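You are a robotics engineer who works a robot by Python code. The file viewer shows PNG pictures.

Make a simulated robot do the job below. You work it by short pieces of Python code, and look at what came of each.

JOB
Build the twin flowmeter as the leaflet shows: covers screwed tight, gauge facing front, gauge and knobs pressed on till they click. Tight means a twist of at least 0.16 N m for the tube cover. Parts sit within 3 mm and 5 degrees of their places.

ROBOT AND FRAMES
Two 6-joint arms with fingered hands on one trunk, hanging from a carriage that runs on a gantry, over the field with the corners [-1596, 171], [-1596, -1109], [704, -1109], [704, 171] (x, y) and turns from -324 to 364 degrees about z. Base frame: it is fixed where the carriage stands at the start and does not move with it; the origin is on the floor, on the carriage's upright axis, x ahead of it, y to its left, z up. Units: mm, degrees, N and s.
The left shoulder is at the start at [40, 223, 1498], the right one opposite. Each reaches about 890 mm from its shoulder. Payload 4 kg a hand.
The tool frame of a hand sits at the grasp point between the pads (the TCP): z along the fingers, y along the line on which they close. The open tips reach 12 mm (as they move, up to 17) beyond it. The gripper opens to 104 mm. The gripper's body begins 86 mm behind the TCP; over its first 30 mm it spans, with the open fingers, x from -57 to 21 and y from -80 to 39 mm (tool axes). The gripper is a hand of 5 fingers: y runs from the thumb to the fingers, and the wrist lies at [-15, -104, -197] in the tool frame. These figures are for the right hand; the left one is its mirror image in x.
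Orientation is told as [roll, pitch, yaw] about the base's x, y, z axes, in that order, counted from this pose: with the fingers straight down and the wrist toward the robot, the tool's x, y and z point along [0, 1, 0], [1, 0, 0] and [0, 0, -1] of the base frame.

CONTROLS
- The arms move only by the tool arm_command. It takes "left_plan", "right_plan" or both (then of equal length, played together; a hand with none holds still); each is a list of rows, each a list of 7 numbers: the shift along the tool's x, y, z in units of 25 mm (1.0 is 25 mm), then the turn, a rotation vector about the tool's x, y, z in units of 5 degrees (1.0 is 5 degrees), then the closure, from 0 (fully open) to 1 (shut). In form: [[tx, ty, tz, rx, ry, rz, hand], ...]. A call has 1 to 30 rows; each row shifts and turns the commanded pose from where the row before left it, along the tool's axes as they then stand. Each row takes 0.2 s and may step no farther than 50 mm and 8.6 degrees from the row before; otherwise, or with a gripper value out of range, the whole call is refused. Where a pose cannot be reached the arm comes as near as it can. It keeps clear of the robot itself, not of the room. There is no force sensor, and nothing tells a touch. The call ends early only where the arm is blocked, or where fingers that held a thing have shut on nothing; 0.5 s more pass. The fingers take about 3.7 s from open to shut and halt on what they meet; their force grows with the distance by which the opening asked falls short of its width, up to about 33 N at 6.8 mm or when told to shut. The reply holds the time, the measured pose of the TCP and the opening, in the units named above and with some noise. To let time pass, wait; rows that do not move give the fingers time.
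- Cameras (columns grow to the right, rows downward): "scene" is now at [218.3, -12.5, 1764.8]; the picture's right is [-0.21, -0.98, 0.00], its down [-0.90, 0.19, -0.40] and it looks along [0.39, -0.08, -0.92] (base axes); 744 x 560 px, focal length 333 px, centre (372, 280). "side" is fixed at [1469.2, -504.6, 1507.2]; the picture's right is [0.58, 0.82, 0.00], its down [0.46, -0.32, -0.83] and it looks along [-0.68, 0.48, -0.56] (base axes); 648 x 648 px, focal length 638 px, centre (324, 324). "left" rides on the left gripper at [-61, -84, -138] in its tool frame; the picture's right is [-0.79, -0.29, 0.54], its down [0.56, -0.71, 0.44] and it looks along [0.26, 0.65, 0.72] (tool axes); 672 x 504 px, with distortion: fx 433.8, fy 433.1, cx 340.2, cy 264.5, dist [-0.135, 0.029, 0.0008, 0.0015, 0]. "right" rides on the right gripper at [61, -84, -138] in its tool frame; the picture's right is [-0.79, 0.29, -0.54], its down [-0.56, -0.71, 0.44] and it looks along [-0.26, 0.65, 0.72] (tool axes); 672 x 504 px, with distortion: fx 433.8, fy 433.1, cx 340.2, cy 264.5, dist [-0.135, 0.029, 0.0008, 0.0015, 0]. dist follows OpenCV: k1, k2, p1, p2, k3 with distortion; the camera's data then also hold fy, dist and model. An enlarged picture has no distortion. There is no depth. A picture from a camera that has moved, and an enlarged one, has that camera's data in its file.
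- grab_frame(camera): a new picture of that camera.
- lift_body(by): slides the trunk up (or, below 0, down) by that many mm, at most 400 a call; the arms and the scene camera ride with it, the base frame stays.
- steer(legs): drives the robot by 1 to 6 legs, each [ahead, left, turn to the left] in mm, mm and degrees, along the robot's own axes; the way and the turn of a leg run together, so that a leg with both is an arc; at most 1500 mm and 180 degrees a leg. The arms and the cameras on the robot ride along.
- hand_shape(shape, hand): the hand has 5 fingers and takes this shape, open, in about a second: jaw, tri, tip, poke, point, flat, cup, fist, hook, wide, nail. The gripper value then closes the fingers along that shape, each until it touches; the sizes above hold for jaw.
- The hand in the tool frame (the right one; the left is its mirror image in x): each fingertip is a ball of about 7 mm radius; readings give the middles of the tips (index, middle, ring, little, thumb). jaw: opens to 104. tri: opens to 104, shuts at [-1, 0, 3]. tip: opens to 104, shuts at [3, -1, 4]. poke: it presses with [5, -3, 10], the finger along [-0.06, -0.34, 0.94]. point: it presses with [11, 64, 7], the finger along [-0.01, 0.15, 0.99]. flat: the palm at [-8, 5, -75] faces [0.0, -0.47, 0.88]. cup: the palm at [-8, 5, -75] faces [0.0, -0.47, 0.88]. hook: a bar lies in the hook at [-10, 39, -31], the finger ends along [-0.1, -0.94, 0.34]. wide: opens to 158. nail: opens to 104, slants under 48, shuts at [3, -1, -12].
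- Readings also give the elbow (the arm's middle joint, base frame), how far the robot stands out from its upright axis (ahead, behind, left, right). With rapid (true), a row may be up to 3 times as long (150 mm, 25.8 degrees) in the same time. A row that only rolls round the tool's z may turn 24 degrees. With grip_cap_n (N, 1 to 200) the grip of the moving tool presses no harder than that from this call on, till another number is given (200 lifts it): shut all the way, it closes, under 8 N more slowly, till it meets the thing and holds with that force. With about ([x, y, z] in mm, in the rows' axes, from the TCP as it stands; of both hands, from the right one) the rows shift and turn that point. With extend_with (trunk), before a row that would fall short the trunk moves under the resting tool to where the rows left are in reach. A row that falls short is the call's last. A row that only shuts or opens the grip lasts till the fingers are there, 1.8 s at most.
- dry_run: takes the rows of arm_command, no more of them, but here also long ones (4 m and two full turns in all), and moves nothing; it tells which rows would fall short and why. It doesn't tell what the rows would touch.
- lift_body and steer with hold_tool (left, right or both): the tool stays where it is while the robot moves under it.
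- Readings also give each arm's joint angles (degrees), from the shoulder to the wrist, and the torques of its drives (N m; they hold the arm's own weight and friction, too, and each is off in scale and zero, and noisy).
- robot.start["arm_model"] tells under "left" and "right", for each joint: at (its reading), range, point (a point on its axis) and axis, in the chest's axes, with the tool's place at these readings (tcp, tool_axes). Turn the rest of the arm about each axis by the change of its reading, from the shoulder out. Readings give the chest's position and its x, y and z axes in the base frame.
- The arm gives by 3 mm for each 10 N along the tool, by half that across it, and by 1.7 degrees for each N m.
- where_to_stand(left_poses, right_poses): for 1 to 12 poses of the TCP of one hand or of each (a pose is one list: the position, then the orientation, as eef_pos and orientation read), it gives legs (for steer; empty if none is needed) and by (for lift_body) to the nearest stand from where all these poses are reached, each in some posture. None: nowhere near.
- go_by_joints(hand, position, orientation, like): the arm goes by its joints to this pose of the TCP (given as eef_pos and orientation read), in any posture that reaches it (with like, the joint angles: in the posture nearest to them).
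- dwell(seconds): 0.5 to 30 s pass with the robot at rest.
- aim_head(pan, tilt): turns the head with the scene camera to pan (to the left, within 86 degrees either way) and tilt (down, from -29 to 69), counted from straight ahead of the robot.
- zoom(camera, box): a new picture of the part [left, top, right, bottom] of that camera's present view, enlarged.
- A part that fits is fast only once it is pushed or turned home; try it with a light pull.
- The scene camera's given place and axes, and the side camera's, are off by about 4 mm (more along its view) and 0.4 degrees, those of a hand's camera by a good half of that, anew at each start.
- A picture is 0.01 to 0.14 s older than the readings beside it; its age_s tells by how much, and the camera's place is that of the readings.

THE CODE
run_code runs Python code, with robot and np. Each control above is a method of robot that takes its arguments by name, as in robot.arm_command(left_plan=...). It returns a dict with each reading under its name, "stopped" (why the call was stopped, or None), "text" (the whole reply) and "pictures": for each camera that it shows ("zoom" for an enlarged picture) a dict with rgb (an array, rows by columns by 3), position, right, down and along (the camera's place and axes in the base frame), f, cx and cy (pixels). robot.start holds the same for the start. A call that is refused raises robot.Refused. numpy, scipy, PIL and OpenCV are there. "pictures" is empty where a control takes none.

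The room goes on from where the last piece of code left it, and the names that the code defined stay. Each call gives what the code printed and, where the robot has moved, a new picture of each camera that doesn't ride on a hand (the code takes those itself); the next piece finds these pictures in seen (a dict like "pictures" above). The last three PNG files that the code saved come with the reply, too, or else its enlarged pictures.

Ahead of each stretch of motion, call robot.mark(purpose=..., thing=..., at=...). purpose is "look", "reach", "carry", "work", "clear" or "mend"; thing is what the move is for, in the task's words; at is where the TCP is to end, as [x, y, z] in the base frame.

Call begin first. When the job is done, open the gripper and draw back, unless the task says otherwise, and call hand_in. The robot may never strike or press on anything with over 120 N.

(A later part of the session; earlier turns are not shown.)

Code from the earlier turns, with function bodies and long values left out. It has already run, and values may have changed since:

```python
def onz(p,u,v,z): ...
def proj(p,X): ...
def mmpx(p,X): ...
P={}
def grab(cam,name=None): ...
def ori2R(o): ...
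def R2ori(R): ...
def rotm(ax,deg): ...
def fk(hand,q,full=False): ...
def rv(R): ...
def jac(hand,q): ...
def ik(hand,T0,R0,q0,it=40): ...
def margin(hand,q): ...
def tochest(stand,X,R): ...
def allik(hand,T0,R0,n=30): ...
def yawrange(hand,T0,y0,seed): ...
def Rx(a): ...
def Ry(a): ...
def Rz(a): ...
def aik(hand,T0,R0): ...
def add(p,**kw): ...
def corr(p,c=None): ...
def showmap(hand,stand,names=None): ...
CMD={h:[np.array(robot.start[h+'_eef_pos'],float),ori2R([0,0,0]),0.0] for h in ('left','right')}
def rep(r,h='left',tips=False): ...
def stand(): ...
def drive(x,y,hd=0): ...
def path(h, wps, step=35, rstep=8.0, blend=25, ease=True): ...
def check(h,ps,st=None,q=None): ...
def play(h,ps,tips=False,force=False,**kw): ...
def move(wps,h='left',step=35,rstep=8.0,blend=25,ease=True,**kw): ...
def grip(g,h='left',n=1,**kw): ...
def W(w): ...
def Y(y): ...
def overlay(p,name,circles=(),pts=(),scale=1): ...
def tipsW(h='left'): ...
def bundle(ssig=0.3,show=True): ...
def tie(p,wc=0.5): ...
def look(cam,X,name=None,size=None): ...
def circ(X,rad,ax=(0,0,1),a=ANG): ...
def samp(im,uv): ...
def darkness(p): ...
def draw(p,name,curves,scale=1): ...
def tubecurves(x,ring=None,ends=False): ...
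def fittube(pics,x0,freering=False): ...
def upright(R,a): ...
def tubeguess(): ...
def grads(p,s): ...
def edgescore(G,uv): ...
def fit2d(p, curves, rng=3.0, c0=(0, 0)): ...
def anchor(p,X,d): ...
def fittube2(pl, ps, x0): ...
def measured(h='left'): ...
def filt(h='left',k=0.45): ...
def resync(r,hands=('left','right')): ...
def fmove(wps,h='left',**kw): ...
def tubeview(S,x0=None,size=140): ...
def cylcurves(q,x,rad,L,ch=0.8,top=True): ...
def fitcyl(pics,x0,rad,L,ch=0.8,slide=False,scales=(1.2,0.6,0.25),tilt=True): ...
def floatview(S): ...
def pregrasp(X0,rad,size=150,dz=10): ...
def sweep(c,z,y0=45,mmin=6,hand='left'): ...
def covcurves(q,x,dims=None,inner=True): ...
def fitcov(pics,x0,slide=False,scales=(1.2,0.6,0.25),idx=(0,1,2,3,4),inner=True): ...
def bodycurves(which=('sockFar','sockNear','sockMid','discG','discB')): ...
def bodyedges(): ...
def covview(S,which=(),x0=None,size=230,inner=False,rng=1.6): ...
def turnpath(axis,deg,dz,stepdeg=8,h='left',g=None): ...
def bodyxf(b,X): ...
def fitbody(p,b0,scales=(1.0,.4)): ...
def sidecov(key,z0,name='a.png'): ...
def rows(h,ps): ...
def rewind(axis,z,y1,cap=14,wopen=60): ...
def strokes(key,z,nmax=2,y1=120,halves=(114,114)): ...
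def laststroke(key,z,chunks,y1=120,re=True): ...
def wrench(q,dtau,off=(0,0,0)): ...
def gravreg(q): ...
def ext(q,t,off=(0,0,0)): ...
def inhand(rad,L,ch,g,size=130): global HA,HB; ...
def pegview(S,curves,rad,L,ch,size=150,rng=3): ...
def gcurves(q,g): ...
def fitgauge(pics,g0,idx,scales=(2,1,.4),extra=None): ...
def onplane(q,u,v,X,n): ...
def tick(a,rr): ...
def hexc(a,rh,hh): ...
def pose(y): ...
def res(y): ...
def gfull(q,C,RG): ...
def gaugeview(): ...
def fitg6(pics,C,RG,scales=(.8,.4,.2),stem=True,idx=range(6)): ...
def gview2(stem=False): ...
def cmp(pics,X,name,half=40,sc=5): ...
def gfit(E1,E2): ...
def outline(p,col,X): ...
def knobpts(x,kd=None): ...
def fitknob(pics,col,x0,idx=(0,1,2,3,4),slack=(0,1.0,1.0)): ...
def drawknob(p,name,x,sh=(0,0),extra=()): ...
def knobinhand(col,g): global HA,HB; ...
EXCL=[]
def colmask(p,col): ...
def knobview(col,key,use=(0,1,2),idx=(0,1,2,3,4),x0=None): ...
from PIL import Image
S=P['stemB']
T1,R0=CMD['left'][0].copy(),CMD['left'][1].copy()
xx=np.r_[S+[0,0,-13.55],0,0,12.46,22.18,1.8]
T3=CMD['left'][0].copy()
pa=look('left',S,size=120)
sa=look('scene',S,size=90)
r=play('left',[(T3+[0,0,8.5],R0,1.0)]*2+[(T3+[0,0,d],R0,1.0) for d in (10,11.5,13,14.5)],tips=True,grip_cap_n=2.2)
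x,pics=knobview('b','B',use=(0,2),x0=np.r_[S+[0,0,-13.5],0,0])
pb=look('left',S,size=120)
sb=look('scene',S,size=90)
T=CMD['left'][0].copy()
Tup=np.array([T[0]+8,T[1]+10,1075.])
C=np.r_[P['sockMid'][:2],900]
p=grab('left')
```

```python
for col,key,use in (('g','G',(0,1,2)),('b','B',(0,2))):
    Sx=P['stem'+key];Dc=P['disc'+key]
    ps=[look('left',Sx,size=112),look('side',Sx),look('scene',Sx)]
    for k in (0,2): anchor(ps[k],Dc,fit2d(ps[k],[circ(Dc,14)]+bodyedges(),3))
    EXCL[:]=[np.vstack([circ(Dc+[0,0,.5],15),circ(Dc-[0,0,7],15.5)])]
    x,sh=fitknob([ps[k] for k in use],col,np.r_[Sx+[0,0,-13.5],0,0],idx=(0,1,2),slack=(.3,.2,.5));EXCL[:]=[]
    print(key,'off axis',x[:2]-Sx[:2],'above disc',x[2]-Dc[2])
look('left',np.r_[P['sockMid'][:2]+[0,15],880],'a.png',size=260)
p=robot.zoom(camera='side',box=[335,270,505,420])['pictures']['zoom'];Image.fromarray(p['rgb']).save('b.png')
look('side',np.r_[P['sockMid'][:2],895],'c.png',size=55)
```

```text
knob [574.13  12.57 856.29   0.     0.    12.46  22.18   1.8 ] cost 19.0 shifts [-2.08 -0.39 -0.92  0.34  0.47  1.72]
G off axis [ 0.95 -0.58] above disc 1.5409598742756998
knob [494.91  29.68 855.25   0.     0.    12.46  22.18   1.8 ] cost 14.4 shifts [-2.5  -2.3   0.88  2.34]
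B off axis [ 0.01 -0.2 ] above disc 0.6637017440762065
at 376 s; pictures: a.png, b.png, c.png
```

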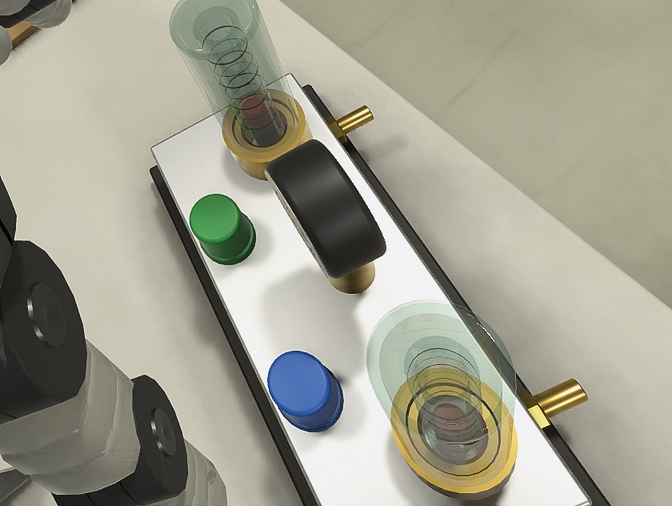

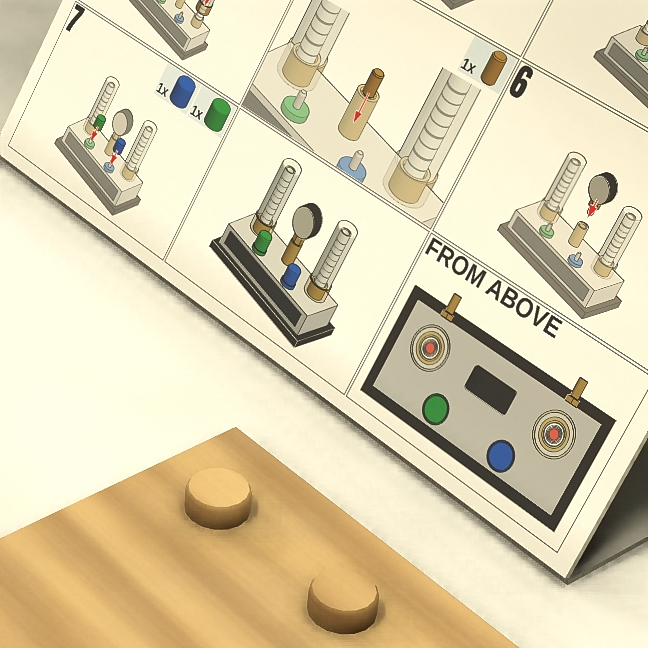

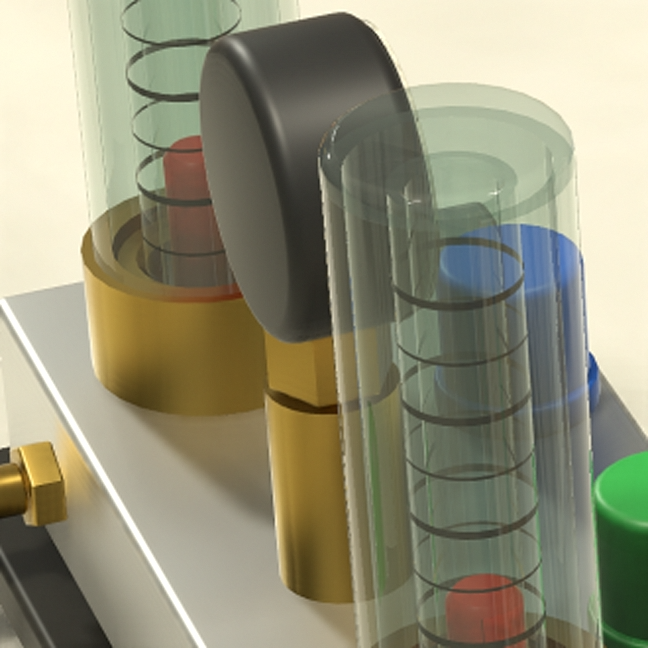

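Request:
hand_in()

```text
Handed in.
```

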